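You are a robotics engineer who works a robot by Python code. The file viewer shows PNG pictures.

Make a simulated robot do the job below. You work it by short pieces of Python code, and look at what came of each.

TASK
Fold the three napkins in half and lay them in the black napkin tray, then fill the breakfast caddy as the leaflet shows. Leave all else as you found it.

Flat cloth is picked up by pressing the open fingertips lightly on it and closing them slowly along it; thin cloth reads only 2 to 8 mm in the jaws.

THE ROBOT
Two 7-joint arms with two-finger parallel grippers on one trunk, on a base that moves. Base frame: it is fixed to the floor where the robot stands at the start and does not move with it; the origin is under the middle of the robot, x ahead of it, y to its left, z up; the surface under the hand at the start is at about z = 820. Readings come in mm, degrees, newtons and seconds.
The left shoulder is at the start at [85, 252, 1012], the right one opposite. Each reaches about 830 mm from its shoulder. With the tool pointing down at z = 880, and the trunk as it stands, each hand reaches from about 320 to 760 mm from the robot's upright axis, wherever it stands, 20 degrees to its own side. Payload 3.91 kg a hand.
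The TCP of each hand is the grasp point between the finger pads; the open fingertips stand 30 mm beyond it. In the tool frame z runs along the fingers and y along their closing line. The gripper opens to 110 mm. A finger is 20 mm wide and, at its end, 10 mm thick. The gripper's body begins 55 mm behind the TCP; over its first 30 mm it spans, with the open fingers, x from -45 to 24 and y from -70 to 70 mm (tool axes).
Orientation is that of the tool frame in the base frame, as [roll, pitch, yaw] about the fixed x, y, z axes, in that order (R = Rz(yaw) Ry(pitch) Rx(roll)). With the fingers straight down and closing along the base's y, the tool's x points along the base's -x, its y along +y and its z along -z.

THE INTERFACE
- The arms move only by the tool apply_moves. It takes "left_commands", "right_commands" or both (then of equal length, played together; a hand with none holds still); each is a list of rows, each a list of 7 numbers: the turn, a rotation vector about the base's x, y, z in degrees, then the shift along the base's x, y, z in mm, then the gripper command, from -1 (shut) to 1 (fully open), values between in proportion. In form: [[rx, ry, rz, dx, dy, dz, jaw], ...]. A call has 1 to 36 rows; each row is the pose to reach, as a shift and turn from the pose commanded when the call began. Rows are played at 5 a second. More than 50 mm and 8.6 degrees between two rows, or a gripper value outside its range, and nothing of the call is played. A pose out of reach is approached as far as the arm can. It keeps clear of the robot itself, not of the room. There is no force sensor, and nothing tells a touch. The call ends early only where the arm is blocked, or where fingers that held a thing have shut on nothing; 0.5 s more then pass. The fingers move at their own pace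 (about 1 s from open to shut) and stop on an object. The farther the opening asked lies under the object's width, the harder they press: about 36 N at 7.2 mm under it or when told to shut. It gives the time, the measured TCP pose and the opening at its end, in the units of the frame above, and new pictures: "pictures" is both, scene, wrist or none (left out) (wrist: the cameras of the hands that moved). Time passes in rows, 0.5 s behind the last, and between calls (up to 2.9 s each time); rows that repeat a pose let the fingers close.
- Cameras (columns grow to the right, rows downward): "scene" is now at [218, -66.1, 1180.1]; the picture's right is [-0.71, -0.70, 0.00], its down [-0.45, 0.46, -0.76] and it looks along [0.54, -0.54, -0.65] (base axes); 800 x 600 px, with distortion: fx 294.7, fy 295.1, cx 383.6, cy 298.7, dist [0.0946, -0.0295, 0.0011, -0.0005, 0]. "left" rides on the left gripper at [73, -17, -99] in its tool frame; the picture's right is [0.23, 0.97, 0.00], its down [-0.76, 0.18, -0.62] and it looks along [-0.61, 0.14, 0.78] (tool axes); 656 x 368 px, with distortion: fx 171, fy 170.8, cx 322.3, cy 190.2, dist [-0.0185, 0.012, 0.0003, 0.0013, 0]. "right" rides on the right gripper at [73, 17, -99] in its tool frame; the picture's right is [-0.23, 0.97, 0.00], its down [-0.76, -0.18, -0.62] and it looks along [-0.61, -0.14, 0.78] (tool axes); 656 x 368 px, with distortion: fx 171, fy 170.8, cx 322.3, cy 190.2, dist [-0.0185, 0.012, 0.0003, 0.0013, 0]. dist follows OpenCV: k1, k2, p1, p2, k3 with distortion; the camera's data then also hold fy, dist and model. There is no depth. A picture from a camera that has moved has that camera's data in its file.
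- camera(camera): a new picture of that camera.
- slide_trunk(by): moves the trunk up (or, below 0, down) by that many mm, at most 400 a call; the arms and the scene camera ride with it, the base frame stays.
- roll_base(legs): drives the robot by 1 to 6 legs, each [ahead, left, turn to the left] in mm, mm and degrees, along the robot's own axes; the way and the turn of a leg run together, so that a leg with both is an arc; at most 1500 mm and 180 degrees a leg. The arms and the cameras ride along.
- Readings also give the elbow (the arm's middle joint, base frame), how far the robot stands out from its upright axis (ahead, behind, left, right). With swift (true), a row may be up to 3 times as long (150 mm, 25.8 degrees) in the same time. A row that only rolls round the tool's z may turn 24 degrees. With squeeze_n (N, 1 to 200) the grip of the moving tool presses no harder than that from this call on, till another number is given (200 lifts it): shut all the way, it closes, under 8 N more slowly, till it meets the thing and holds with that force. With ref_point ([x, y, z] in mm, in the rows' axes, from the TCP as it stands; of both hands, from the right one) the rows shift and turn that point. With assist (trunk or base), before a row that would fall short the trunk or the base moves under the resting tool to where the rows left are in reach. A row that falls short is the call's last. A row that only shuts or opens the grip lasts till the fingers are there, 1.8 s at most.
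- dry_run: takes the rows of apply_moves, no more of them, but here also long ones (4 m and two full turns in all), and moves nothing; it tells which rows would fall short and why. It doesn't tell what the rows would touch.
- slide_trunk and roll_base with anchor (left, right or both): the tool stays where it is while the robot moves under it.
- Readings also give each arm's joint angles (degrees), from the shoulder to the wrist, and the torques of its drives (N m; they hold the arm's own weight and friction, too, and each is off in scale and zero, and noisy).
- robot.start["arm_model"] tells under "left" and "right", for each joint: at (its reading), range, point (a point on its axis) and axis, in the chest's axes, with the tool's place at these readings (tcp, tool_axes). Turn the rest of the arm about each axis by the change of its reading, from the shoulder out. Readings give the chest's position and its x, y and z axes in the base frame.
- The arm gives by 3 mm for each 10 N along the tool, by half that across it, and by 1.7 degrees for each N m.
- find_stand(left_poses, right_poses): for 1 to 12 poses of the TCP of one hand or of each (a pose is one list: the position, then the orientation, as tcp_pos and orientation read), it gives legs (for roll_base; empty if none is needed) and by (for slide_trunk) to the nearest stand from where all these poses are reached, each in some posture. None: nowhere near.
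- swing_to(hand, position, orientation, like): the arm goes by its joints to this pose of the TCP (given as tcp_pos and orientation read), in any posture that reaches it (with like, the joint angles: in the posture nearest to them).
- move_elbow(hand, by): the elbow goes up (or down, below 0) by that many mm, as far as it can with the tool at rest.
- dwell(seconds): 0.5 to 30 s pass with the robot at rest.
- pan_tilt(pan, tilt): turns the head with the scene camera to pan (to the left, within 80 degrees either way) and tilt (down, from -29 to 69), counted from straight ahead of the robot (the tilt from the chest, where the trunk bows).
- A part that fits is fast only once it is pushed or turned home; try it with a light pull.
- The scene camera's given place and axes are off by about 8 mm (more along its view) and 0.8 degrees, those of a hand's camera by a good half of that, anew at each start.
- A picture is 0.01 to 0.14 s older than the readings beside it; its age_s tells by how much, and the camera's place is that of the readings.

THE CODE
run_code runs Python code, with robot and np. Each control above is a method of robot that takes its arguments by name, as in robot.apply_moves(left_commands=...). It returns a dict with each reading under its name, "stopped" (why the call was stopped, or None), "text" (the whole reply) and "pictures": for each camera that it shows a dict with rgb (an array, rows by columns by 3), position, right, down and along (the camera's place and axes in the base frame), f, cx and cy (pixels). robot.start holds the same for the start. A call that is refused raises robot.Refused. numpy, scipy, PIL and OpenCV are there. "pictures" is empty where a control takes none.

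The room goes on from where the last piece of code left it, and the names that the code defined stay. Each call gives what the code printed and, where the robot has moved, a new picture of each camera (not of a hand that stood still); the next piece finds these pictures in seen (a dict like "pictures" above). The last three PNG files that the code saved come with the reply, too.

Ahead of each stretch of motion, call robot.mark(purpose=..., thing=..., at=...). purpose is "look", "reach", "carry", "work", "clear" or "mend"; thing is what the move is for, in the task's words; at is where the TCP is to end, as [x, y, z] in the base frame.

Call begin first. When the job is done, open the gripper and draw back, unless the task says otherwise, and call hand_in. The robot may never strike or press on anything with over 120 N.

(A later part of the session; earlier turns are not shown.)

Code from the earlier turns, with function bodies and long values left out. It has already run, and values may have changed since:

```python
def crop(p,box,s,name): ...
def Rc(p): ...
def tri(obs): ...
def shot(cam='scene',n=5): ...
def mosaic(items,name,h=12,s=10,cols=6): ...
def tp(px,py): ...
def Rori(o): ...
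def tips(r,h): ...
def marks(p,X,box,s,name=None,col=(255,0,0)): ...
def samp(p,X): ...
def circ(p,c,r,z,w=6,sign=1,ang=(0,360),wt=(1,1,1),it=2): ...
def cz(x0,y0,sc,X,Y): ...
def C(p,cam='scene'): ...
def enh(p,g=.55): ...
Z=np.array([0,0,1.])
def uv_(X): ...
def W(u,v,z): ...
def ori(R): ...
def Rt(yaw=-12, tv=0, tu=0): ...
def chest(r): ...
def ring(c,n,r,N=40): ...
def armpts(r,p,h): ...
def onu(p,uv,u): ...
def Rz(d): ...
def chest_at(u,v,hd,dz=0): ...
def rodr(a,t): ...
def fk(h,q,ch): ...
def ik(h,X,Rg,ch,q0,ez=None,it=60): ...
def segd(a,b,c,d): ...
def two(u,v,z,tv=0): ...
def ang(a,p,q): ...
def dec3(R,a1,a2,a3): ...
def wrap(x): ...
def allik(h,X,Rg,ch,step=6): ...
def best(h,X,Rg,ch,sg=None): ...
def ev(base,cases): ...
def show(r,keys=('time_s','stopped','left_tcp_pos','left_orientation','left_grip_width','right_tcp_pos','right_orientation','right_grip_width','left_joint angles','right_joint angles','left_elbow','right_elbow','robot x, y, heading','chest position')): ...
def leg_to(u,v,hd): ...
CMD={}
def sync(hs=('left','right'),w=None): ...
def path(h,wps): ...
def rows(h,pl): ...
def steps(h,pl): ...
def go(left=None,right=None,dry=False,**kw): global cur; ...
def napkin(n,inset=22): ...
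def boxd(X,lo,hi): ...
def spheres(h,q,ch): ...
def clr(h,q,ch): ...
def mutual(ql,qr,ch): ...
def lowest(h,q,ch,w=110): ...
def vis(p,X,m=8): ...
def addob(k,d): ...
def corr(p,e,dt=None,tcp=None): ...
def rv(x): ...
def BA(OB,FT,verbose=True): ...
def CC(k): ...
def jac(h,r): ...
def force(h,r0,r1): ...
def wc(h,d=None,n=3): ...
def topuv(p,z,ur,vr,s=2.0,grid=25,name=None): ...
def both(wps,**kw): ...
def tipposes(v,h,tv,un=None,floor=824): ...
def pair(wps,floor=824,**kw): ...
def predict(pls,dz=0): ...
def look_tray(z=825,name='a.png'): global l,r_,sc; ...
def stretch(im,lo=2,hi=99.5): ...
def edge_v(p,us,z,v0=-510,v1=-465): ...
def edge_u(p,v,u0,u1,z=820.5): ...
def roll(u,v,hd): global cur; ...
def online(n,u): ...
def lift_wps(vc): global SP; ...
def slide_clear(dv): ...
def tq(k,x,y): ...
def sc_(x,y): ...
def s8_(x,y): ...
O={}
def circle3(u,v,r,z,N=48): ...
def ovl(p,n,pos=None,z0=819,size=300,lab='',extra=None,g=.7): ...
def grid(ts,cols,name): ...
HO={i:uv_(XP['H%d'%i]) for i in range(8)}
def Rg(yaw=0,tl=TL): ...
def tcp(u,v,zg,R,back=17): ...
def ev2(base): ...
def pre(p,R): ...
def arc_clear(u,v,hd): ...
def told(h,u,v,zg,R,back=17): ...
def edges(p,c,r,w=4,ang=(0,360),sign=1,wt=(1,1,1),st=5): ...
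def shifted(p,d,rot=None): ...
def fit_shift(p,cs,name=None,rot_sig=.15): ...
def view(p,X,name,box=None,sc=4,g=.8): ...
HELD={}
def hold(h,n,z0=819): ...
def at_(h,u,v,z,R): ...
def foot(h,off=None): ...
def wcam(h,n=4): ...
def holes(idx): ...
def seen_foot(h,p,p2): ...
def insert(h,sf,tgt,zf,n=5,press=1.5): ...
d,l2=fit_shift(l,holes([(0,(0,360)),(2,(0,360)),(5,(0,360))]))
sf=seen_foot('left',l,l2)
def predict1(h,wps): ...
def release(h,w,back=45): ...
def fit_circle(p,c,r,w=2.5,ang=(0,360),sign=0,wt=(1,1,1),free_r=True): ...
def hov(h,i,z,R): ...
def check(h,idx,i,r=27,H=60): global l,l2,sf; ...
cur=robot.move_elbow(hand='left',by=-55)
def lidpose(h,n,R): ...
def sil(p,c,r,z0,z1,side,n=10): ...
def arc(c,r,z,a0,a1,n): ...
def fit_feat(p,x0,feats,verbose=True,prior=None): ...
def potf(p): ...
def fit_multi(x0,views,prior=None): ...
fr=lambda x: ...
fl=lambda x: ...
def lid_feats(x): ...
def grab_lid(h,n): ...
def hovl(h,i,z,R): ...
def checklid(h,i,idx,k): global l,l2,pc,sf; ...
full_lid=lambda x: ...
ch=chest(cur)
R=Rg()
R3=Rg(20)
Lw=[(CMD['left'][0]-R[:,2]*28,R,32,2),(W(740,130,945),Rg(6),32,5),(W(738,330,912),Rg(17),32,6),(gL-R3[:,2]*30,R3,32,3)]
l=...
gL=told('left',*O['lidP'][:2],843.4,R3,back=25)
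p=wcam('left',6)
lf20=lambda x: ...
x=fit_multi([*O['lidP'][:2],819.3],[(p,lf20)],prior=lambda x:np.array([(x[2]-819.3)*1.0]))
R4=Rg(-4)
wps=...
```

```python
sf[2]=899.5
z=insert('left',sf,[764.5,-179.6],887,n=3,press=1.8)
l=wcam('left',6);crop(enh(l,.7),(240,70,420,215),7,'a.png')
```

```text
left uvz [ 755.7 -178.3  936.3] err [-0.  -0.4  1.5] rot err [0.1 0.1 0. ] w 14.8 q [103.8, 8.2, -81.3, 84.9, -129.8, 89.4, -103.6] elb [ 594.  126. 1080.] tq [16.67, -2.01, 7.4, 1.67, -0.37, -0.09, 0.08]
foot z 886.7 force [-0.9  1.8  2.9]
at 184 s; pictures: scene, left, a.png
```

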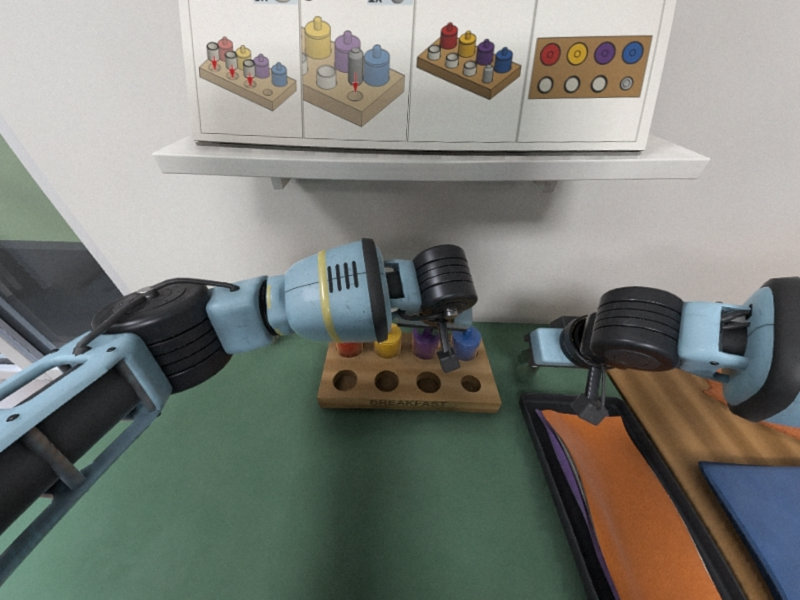

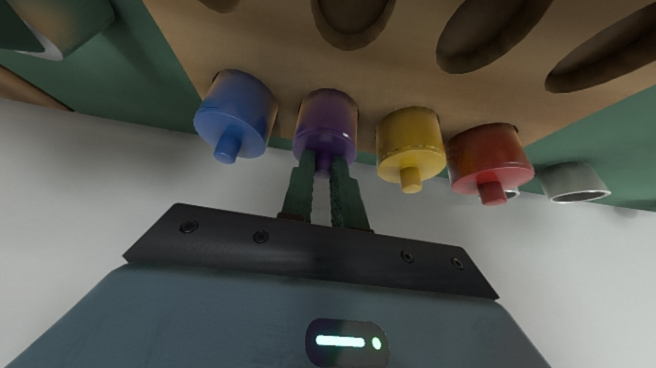

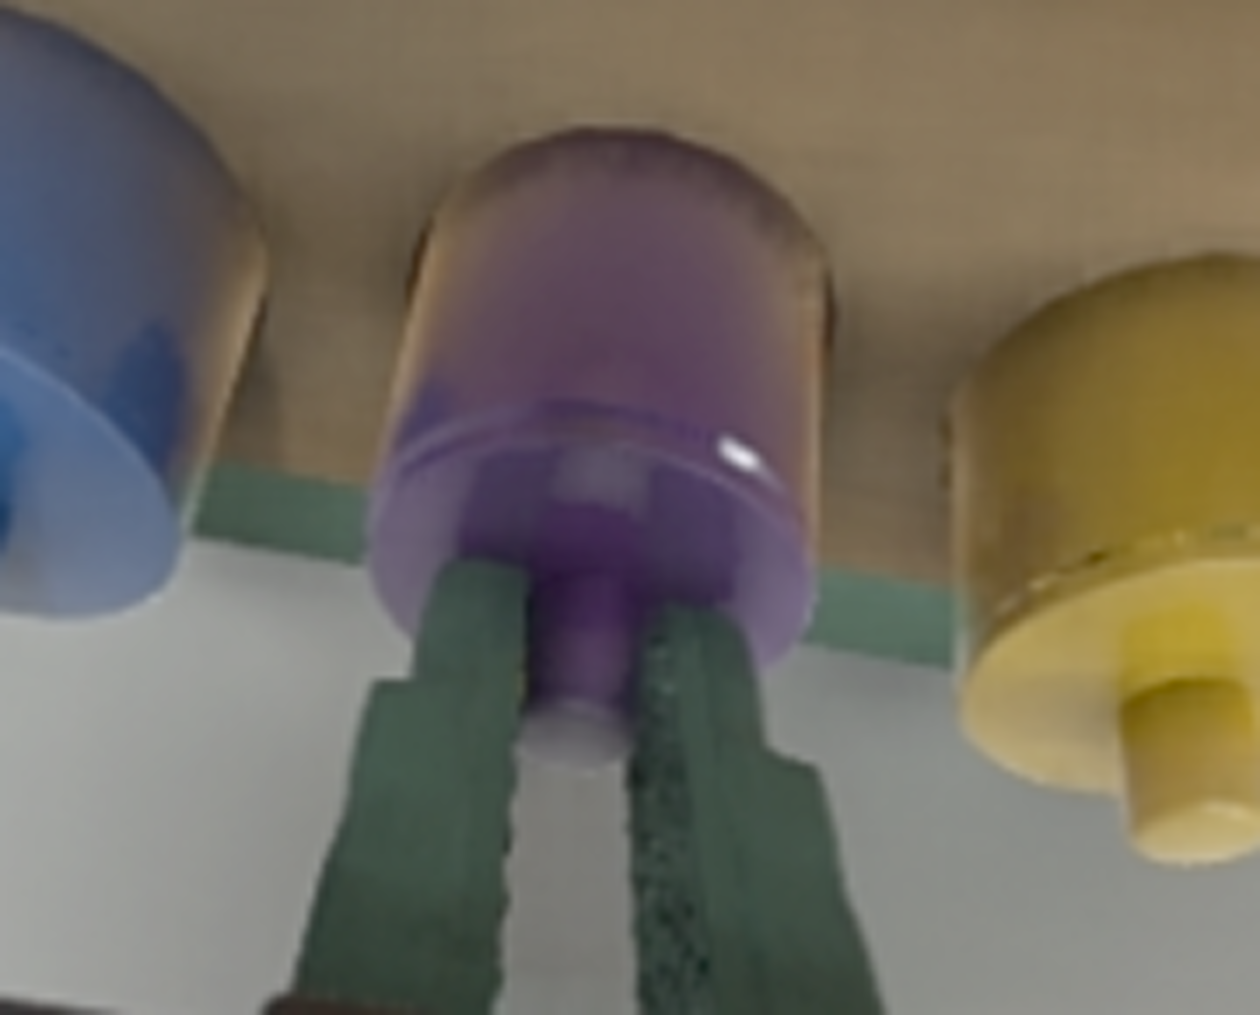

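```python
R=Rg();O['egg2'][:2]=(843,86);O['egg1'][:2]=(813.8,159.8);O['egg3'][:2]=(841,396.7)
def eggpose(n,R): return told('left',*O[n][:2],855.3,R,back=20)
gL=eggpose('egg2',R)
robot.mark(purpose='clear',thing='purple lid',at=(CMD['left'][0]-R4[:,2]*28).round().tolist())
go(left=[(np.array(cur['left_tcp_pos']),None,30,1)])
Lw=[(CMD['left'][0]-R4[:,2]*30,R4,34,2),(W(735,20,962),R,50,6),(W(785,84,935),R,54,3),(gL-R[:,2]*34,R,54,2)]
def egg_feats(p): return lambda x:[(*arc(x,17.9,x[2]+44,0,350,36),1),(*sil(p,x,21,x[2]+6,x[2]+22,1),.6),(*sil(p,x,21,x[2]+6,x[2]+22,-1),.6)]
def see_egg(n,name='a.png',c=None,zp=1.0):
    p=wcam('left',6);c=[*O[n][:2],819.2] if c is None else c
    x=fit_multi(c,[(p,egg_feats(p))],prior=lambda x:np.array([(x[2]-c[2])*zp]))
    view(p,np.vstack([circle3(*x[:2],r,x[2]+z) for r,z in((21,2),(21,44),(17.9,44))]),name,box=(250,85,400,205),sc=7);return x
if predict1('left',Lw)>15:
    robot.mark(purpose='reach',thing='egg cup',at=gL.round().tolist())
    go(left=Lw);x=see_egg('egg2')
```

```text
left uvz [ 755.6 -178.4  936. ] err [-0.1 -0.1 -0.3] rot err [0.1 0.1 0. ] w 30.0 q [103.9, 8.2, -81.3, 84.9, -129.8, 89.4, -103.5] elb [ 594.  126. 1080.] tq [16.86, -1.23, 8.64, 1.63, -0.46, -0.19, 0.0]
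[48, 41, 42, 43, 45, 46, 46, 46, 49, 58, 70, 63, 47] mutual 44 (np.float64(43.7), np.float64(0.7))
left uvz [817.9  85.9 905.2] err [ 0.5  0.2 -0.1] rot err [ 0.2  0.1 -0. ] w 54.6 q [98.1, 44.2, -77.3, 96.4, -126.5, 76.8, -120.4] elb [ 537.  328. 1072.] tq [15.37, 1.63, 8.58, 2.57, -0.41, -0.23, 0.12]
[844.1  87.2 819.3] [-0.0, -0.1, 0.1]
at 187 s; pictures: scene, left, a.png
```

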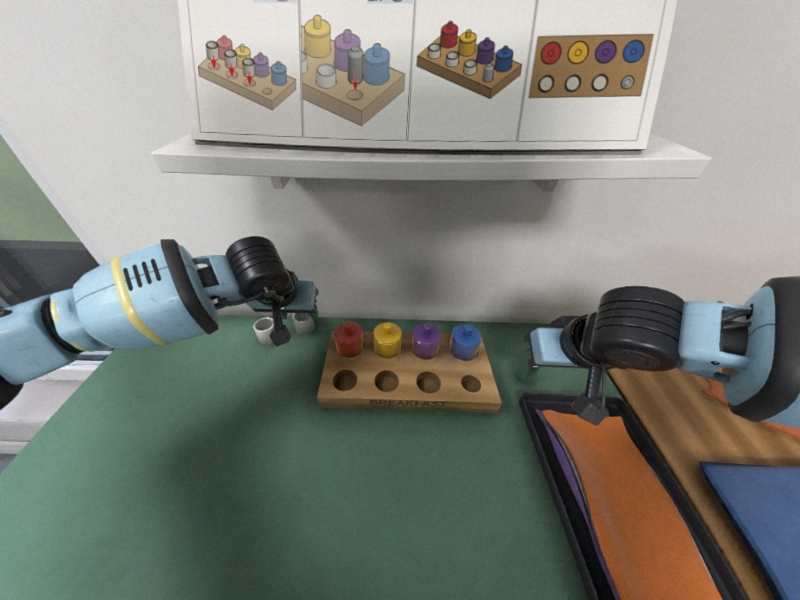

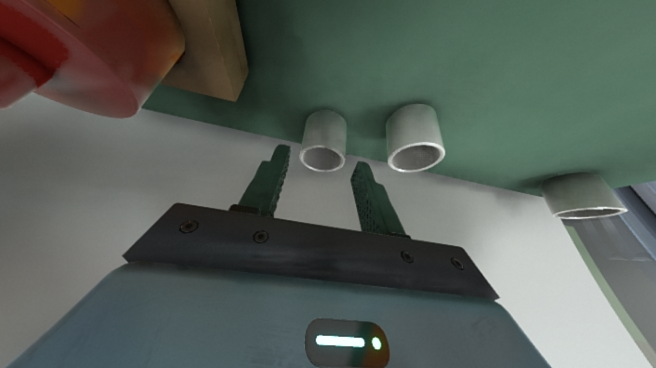

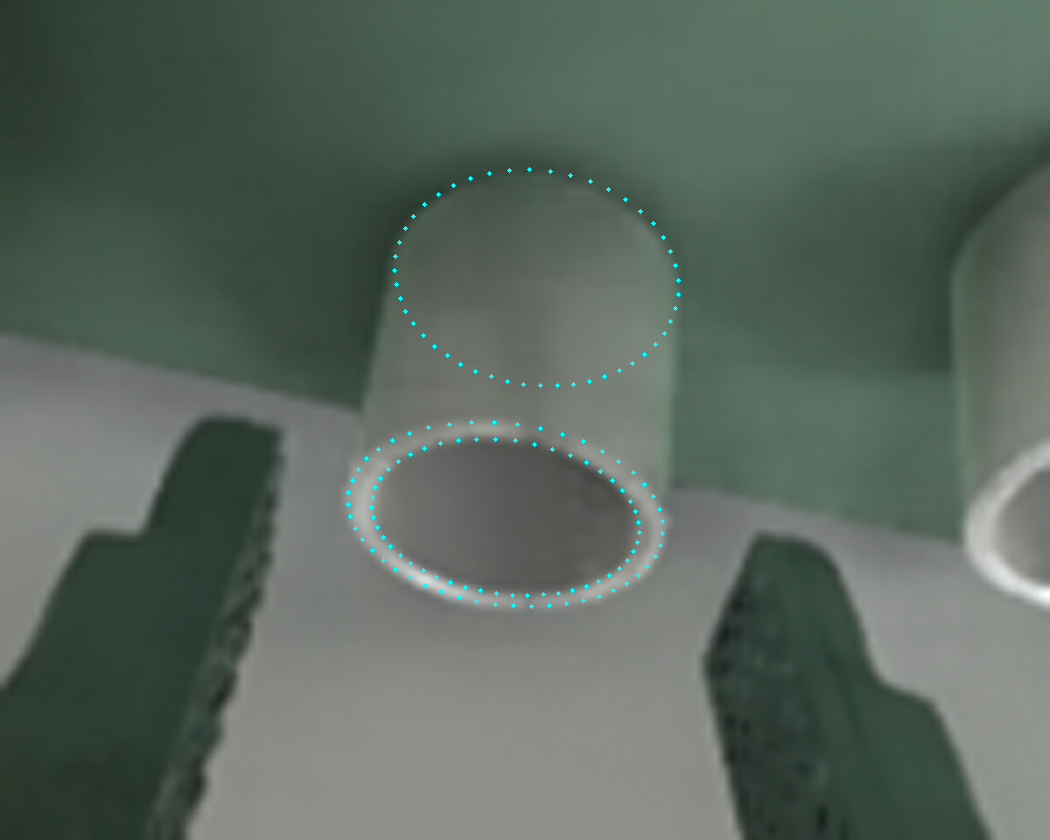

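```python
import inspect
R=Rg()
x=see_egg('egg2','a.png',c=[*x[:2],819.2])
from PIL import Image
Image.fromarray(shot('left')['rgb']).resize((1312,736)).save('b.png')
Image.fromarray(shot('scene')['rgb']).resize((1200,900)).save('c.png')
O['egg2'][:2]=x[:2]
print(uv_(eggpose('egg2',R)), uv_(cur['left_tcp_pos']), cur['left_grip_width'], cur['left_joint angles'])
predict1('left',[(eggpose('egg2',R),R,54,3)])
```

```text
[844.1  87.2 819.3] [-0.0, -0.0, 0.1]
[834.52113037  86.91253472 875.25895186] [817.90732805  85.93027826 905.2       ] 54.6 [98.1, 44.2, -77.3, 96.4, -126.5, 76.8, -120.4]
[41, 35, 30] mutual 313 (np.float64(11.5), np.float64(0.0))
at 187 s; pictures: a.png, b.png, c.png
```

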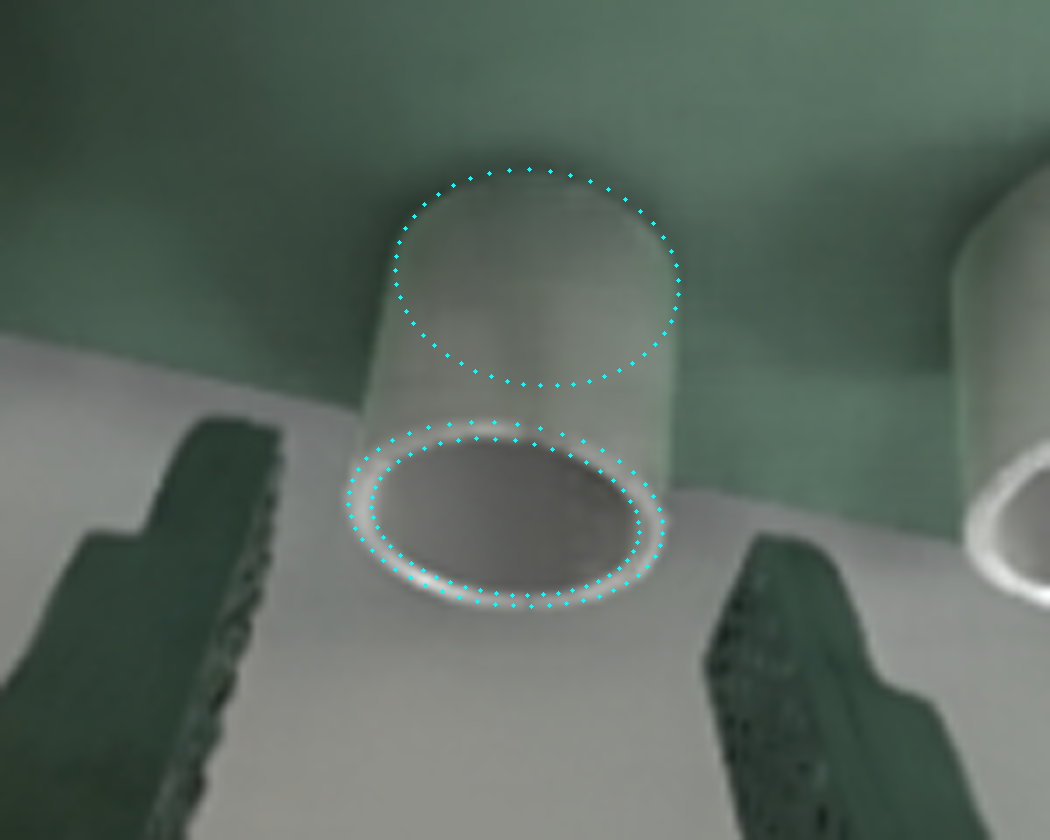

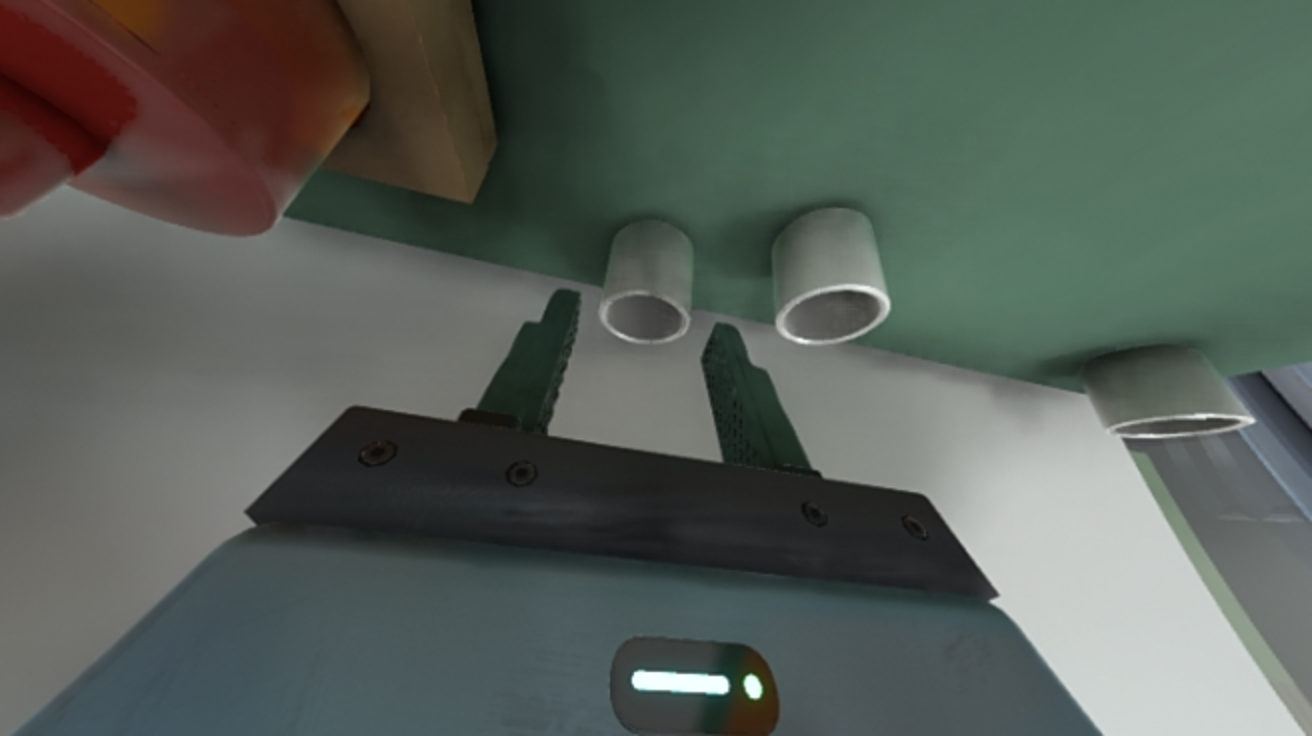

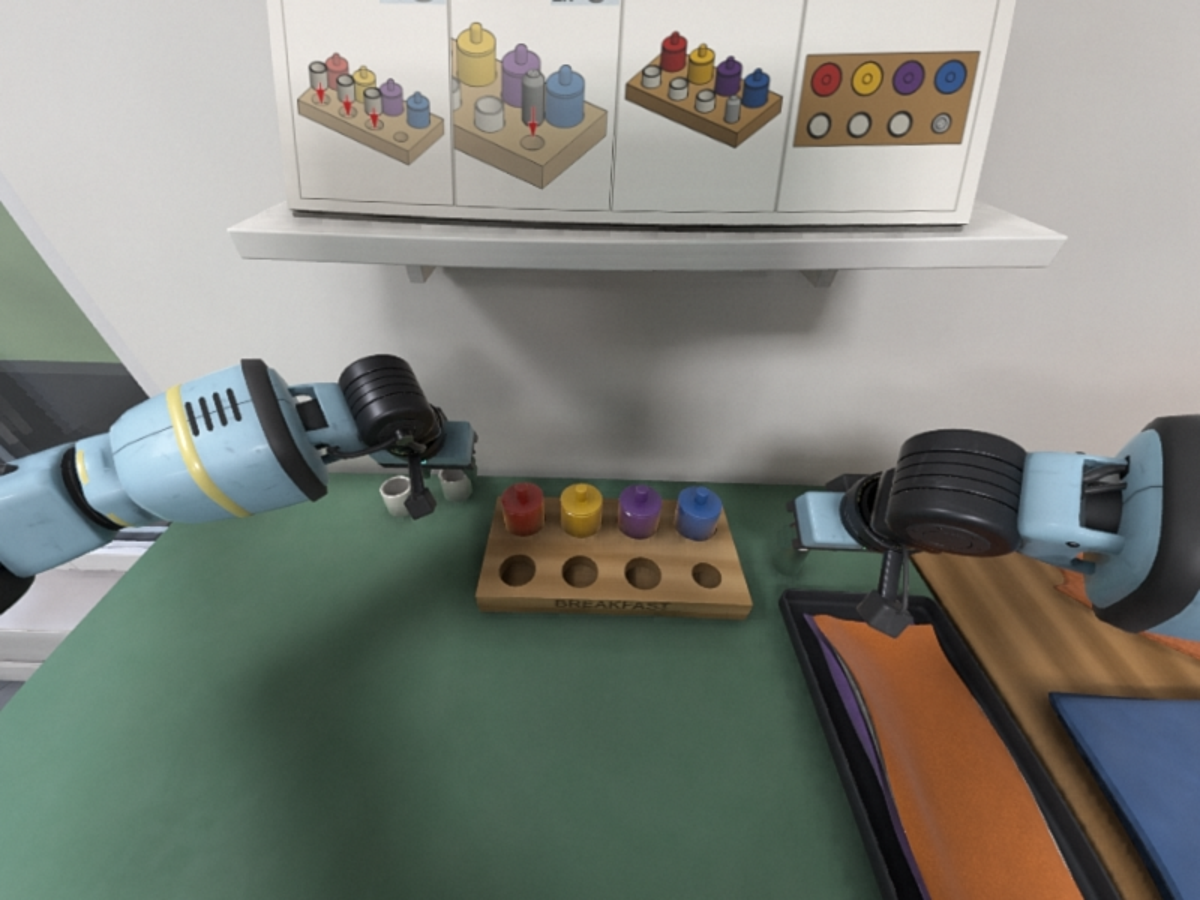

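```python
g=eggpose('egg2',R)
robot.mark(purpose='reach',thing='egg cup',at=g.tolist())
go(left=[(g,R,54,3)])
x=see_egg('egg2','a.png')
go(left=[(None,None,0,1)],squeeze_n=20)
x=see_egg('egg2','b.png')
```

```text
left uvz [834.7  87.6 875.1] err [ 0.2  0.7 -0.2] rot err [0.2 0.1 0.1] w 54.6 q [96.1, 42.1, -78.3, 90.6, -128.1, 72.5, -122.3] elb [ 541.  317. 1060.] tq [15.34, 0.73, 8.48, 1.8, -0.38, -0.33, 0.06]
[844.6  87.2 819.5] [-0.0, -0.1, 0.2]
left uvz [834.6  87.1 875.1] err [ 0.1  0.2 -0.2] rot err [0.1 0.1 0. ] w 40.6 q [96.1, 42.0, -78.2, 90.6, -128.1, 72.5, -122.3] elb [ 541.  317. 1060.] tq [16.26, 1.15, 8.81, 1.94, -0.37, -0.23, 0.07]
[844.5  87.6 819.6] [-0.0, -0.1, 0.1]
at 189 s; pictures: scene, left, a.png, b.png
```

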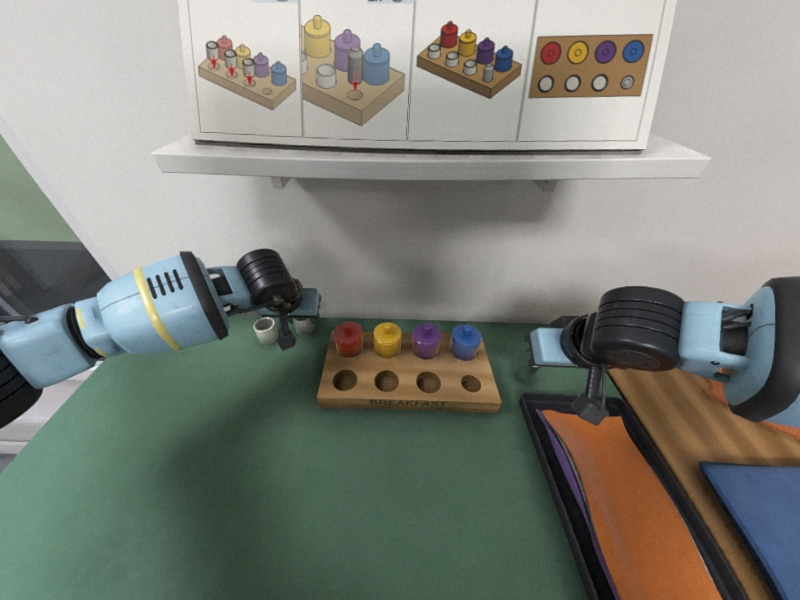

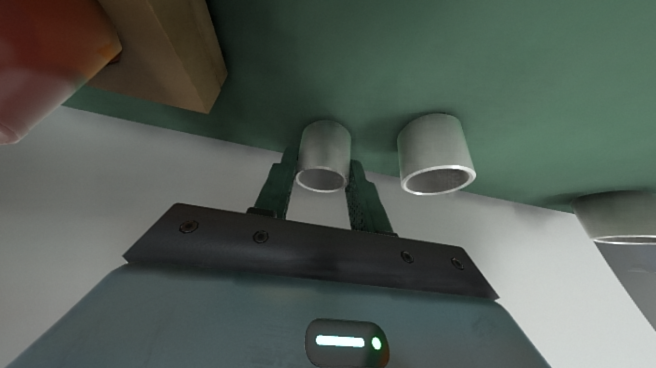

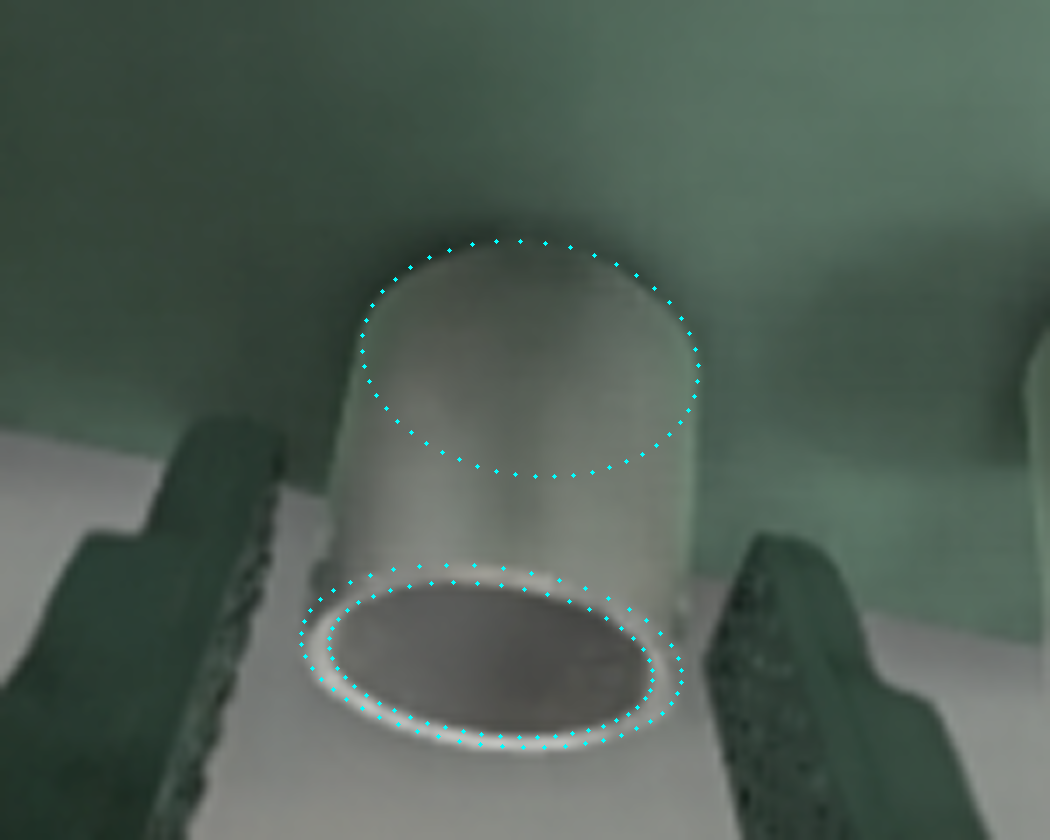

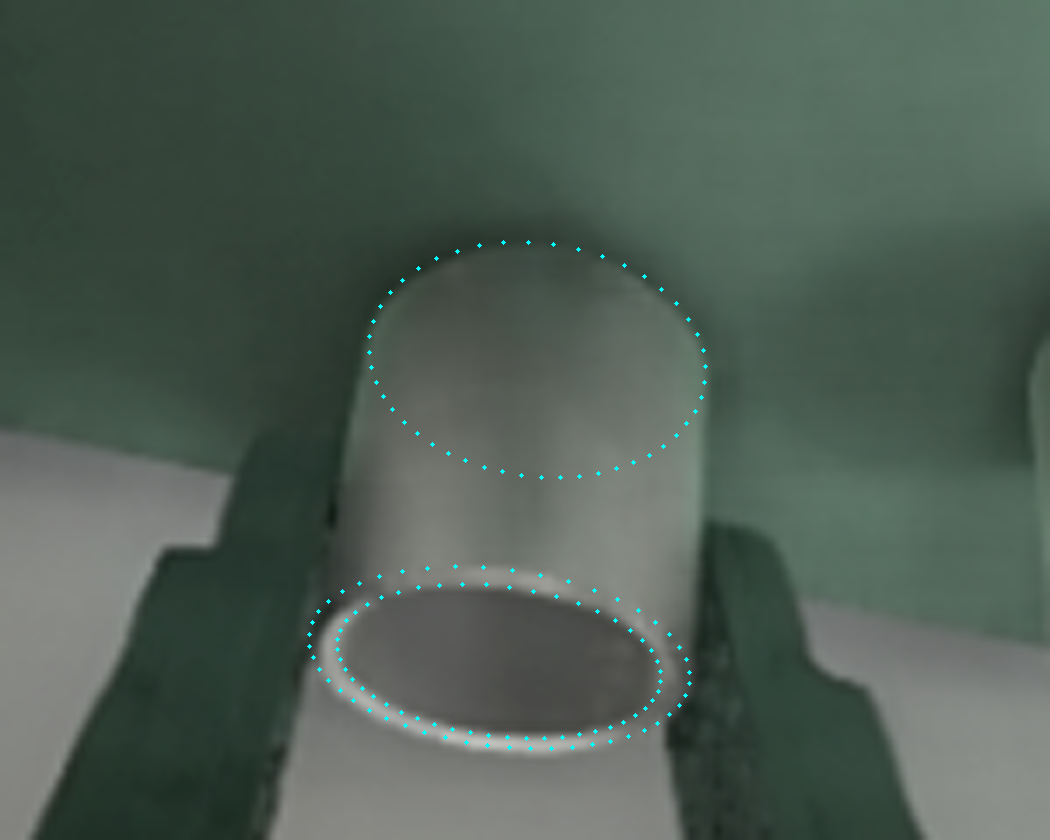

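```python
O['egg2'][:2]=x[:2];hold('left','egg2',819.4);print(HELD['left'])
L='left'
wp=[(at_(L,828,87,840,R),R,None,2),(at_(L,765,75,866,R),R,None,2),(at_(L,700,25,872,R),R,None,3),(at_(L,685,-70,872,R),R,None,3),(hov(L,6,866,R)+W(0,25,0),R,None,3),(hov(L,6,861,R),R,None,2)]
predict1(L,wp);go(left=wp,dry=True);
```

```text
('egg2', array([16.45746834,  0.11723167, 51.70976192]))
[35, 46, 74, 83, 84, 90, 96, 100, 103, 102, 101, 100, 101, 102, 104] mutual 31 (np.float64(37.3), np.float64(0.0))
{'left': (15, (np.float64(37.3), np.float64(0.0)))}
every row is in reach
at 189 s; pictures: scene
```

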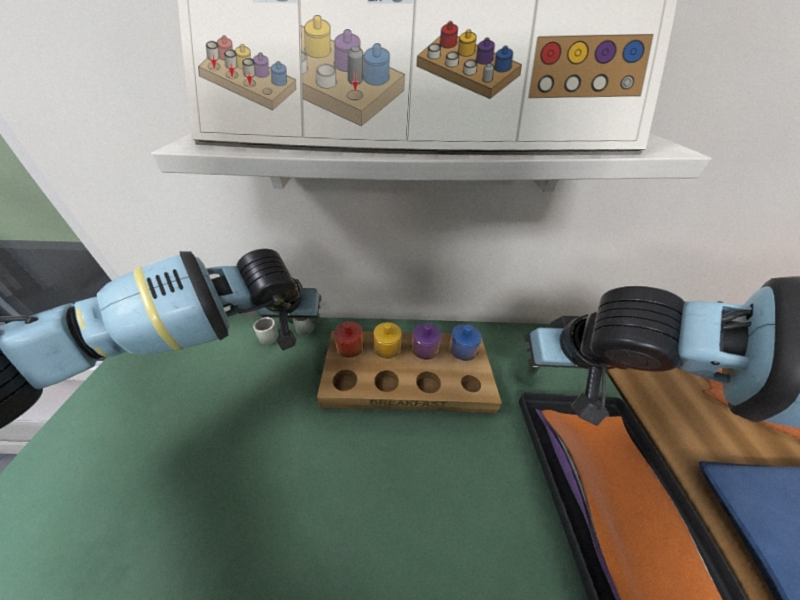

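```python
robot.mark(purpose='carry',thing='egg cup',at=hov(L,6,834.5,R).tolist())
go(left=wp)
check(L,[(6,(110,250)),(5,(0,360)),(7,(0,360)),(2,(140,220))],6,r=21,H=44)
print(foot(L).round(1))
```

```text
left uvz [ 678.1 -179.5  917.2] err [-0.   0.1 -0.3] rot err [ 0.2 -0.  -0. ] w 40.6 q [99.8, 8.2, -82.9, 98.9, -133.4, 98.8, -88.7] elb [ 588.  127. 1056.] tq [15.42, -2.16, 8.5, 2.2, -0.5, -0.09, -0.03]
shift [-1.2 -1.1  0.3] rot [0.09 0.39 0.04] n [28, 72, 72, 2] med 0.19
seen foot [ 686.2 -179.9  861. ] off hole [-0.7  0.3]
[ 688.1 -178.9  861.5]
at 193 s; pictures: scene, left, a.png
```

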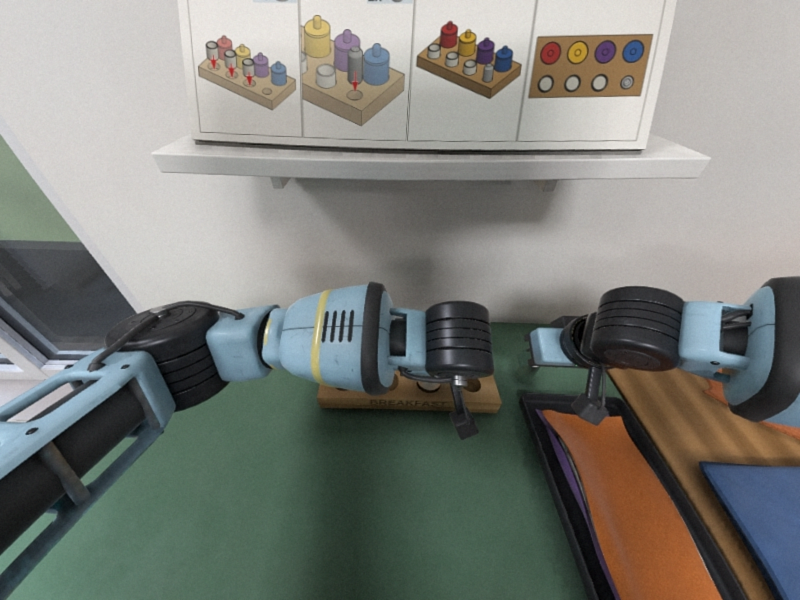

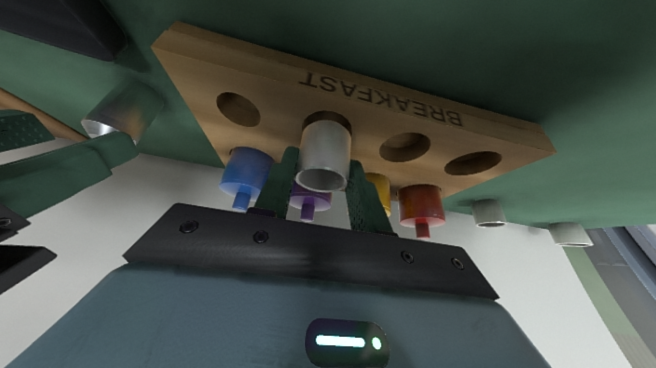

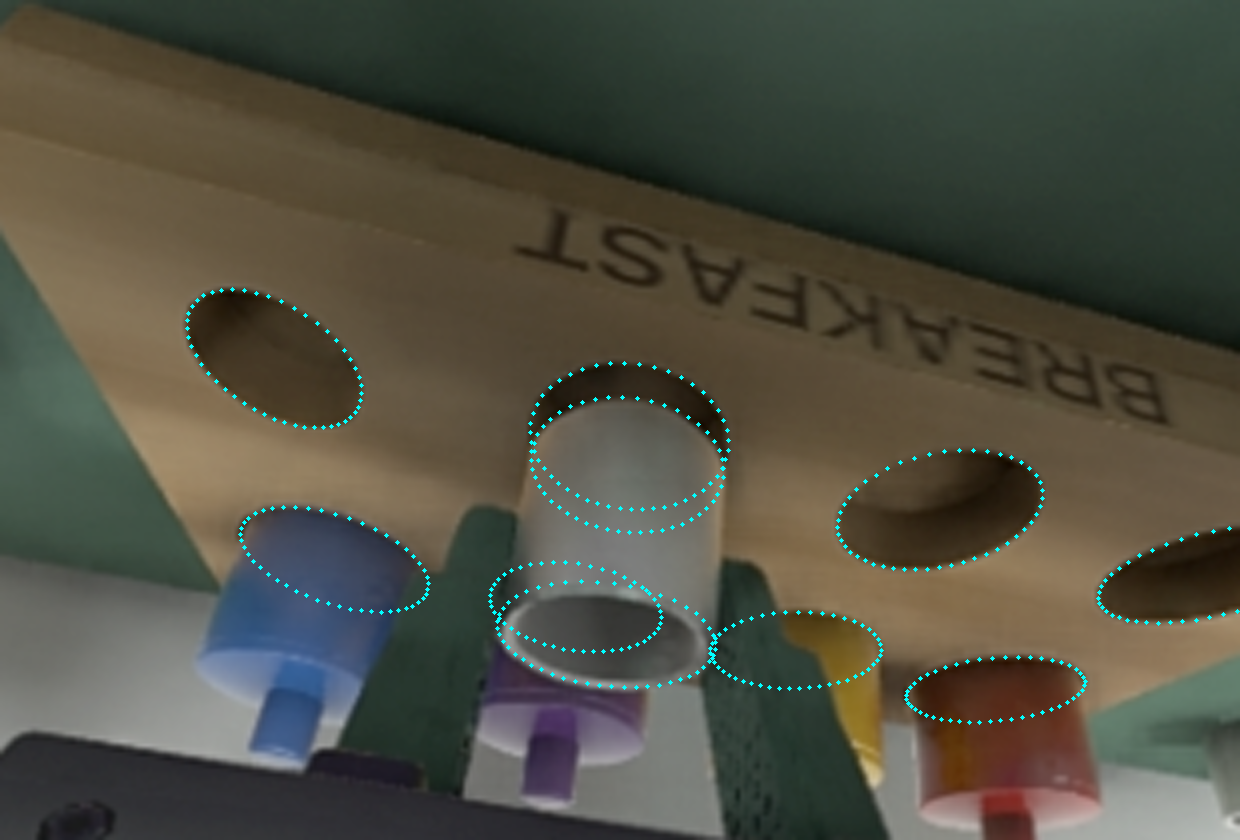

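```python
Lsh=l2
z=insert(L,sf,HO[6],834.5)
check(L,[(5,(0,360)),(7,(0,360)),(4,(0,360))],6,r=21,H=44)
Image.fromarray(shot('right')['rgb']).resize((1312,736)).save('b.png')
```

```text
left uvz [ 679.6 -179.9  890.2] err [ 0.7 -0.1  1. ] rot err [ 0.2 -0.1  0.1] w 40.6 q [96.7, 8.1, -84.2, 97.4, -136.7, 96.6, -89.0] elb [ 582.  128. 1040.] tq [14.3, -2.21, 7.52, 2.87, -0.06, -0.02, 0.13]
foot z 834.0 force [ 2.8 -1.4  1. ]
shift [-1.4 -1.4 -0.2] rot [0.11 0.24 0.16] n [72, 72, 72] med 0.18
seen foot [ 687.7 -180.3  833.8] off hole [ 0.8 -0.1]
at 195 s; pictures: scene, left, a.png, b.png
```

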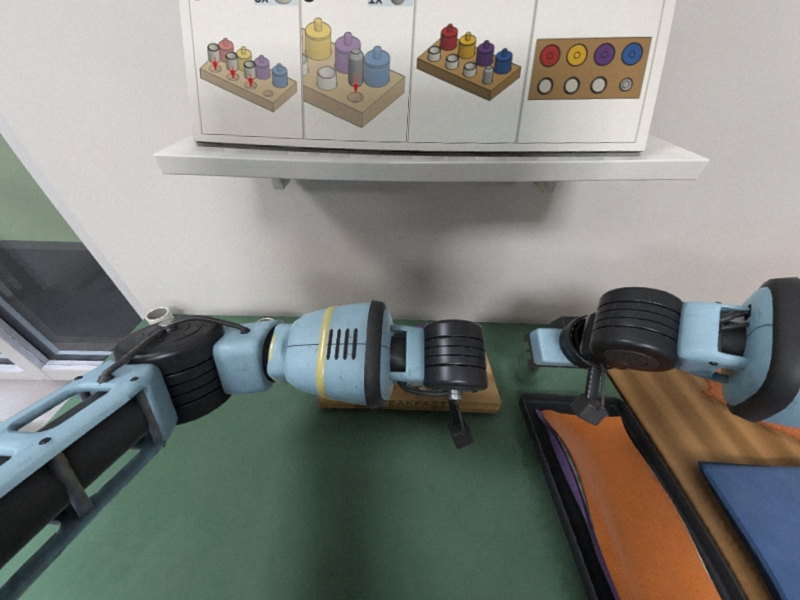

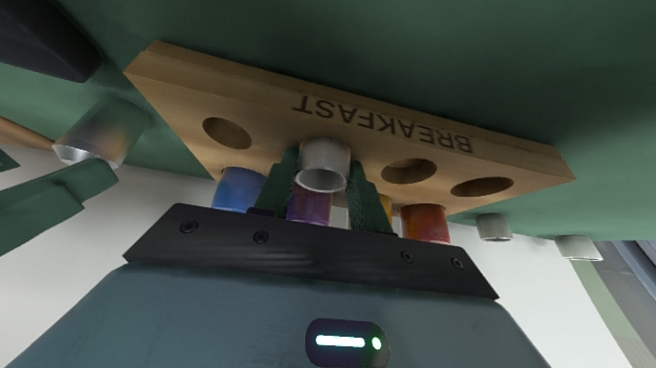

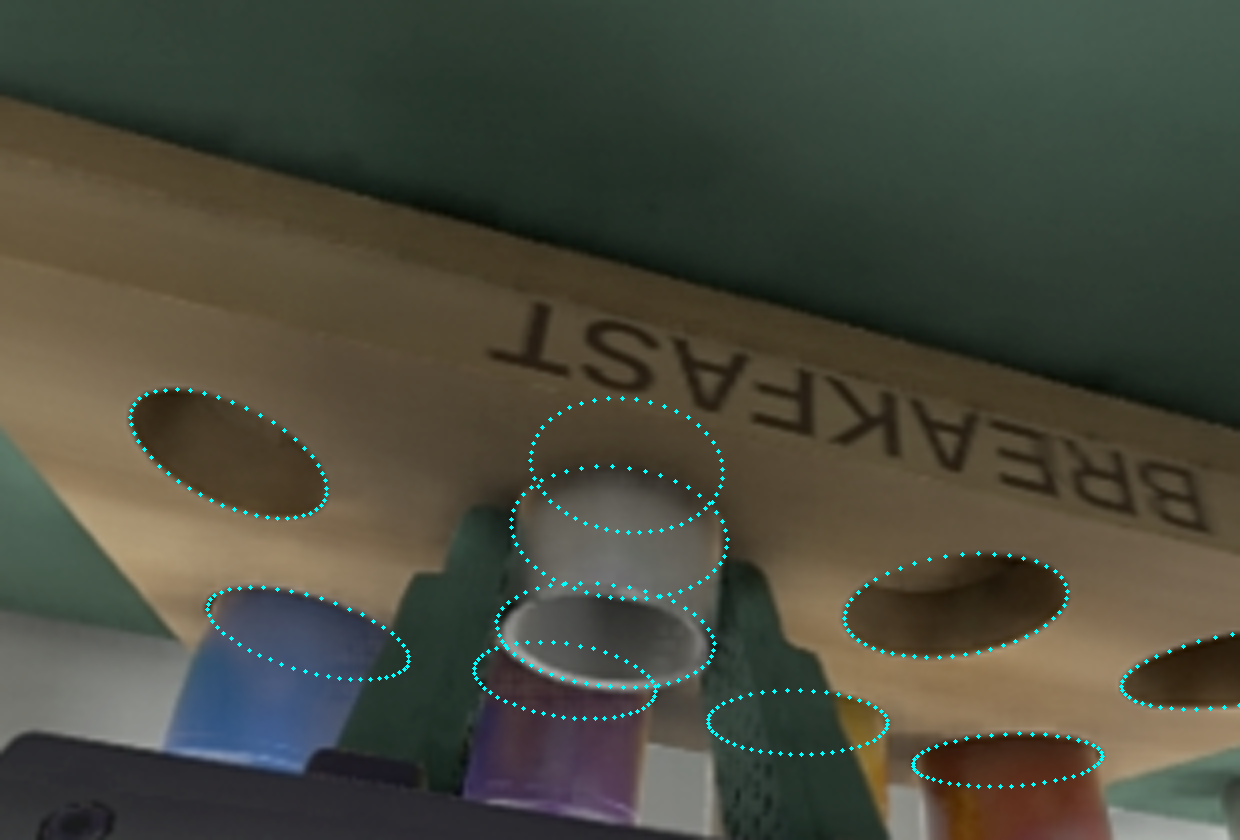

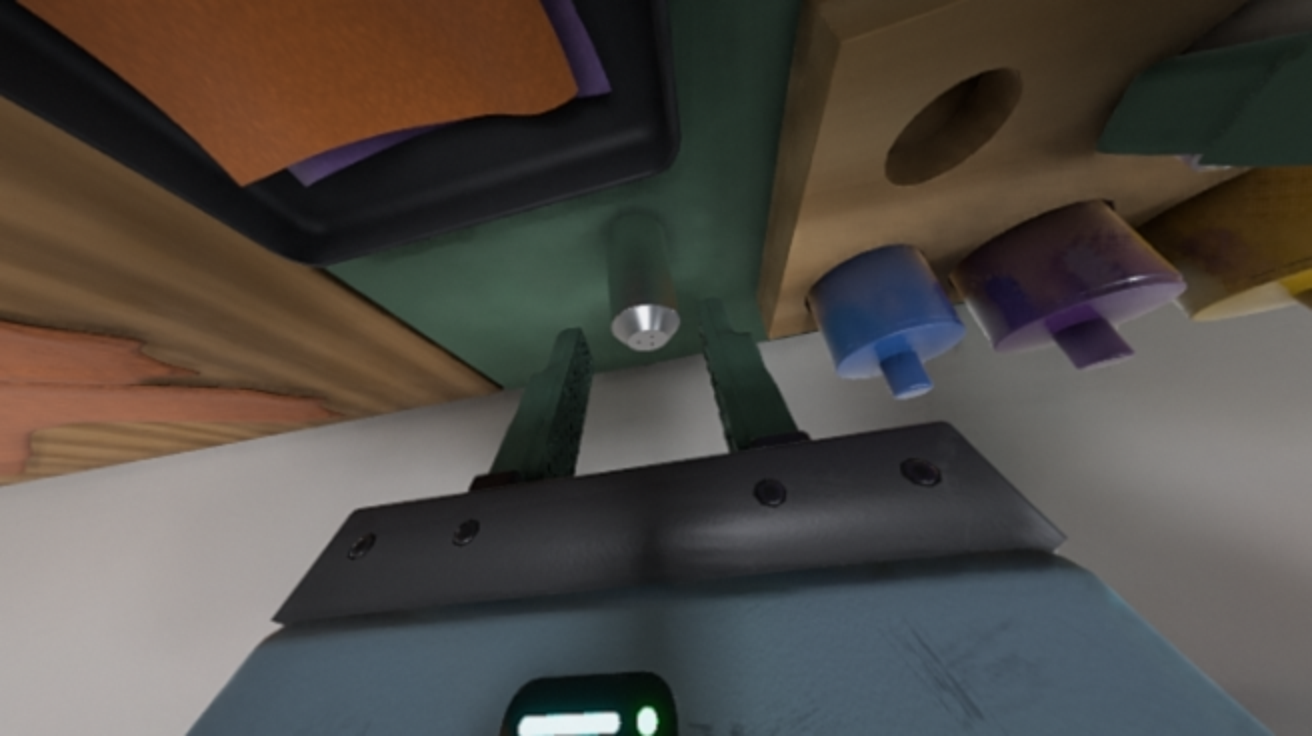

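```python
Lsh2=l2
g=eggpose('egg1',R);pre=g-R[:,2]*35
rel=release(L,54,42)
wp=rel+[(W(668,-50,930),R,54,3),(W(722,90,925),R,54,4),(pre,R,54,3)]
print(uv_(pre));predict1(L,wp);go(left=wp,dry=True);
```

```text
[787.77906405 159.5        906.16211761]
[120, 119, 113, 102, 96, 95, 96, 98, 95, 96, 90, 86, 85, 93, 76] mutual 34 (np.float64(54.0), np.float64(0.0))
{'left': (15, (np.float64(54.0), np.float64(0.0)))}
every row is in reach
at 195 s; pictures: scene
```

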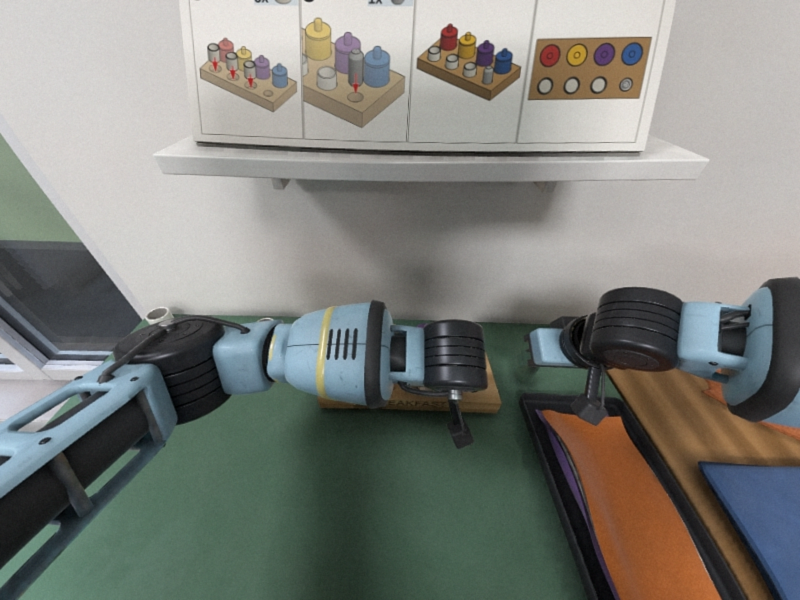

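```python
p=np.array(cur['left_tcp_pos'])
robot.mark(purpose='clear',thing='egg cup',at=(p-R[:,2]*42).tolist())
go(left=[(p,R,54,1)])
robot.mark(purpose='reach',thing='egg cup',at=g.tolist())
wp=[(p-R[:,2]*40,R,54,2),(W(668,-50,930),R,54,4),(W(722,90,925),R,54,4),(pre,R,54,3)]
print(steps(L,path(L,wp)))
go(left=wp)
x=see_egg('egg1','a.png')
s=shot('scene');Image.fromarray(s['rgb'][280:430,220:540]).resize((1280,600),Image.LANCZOS).save('b.png')
```

```text
left uvz [ 680.  -179.9  890.2] err [0.4 0.1 0. ] rot err [ 0.2 -0.1  0.1] w 53.5 q [96.8, 8.2, -84.3, 97.4, -136.6, 96.5, -89.0] elb [ 583.  128. 1040.] tq [15.1, -2.77, 8.23, 2.29, -0.48, 0.11, 0.11]
(np.float64(42.6), np.float64(0.0))
left uvz [788.3 159.3 905.8] err [ 0.5 -0.2 -0.4] rot err [ 0.1 -0.  -0.1] w 53.5 q [97.0, 57.3, -77.9, 104.7, -123.9, 72.5, -123.3] elb [ 490.  387. 1086.] tq [13.17, 2.69, 8.75, 1.74, -0.45, -0.31, 0.03]
[814.5 160.6 819.1] [0.0, 0.1, 0.0]
at 199 s; pictures: scene, left, a.png, b.png
```

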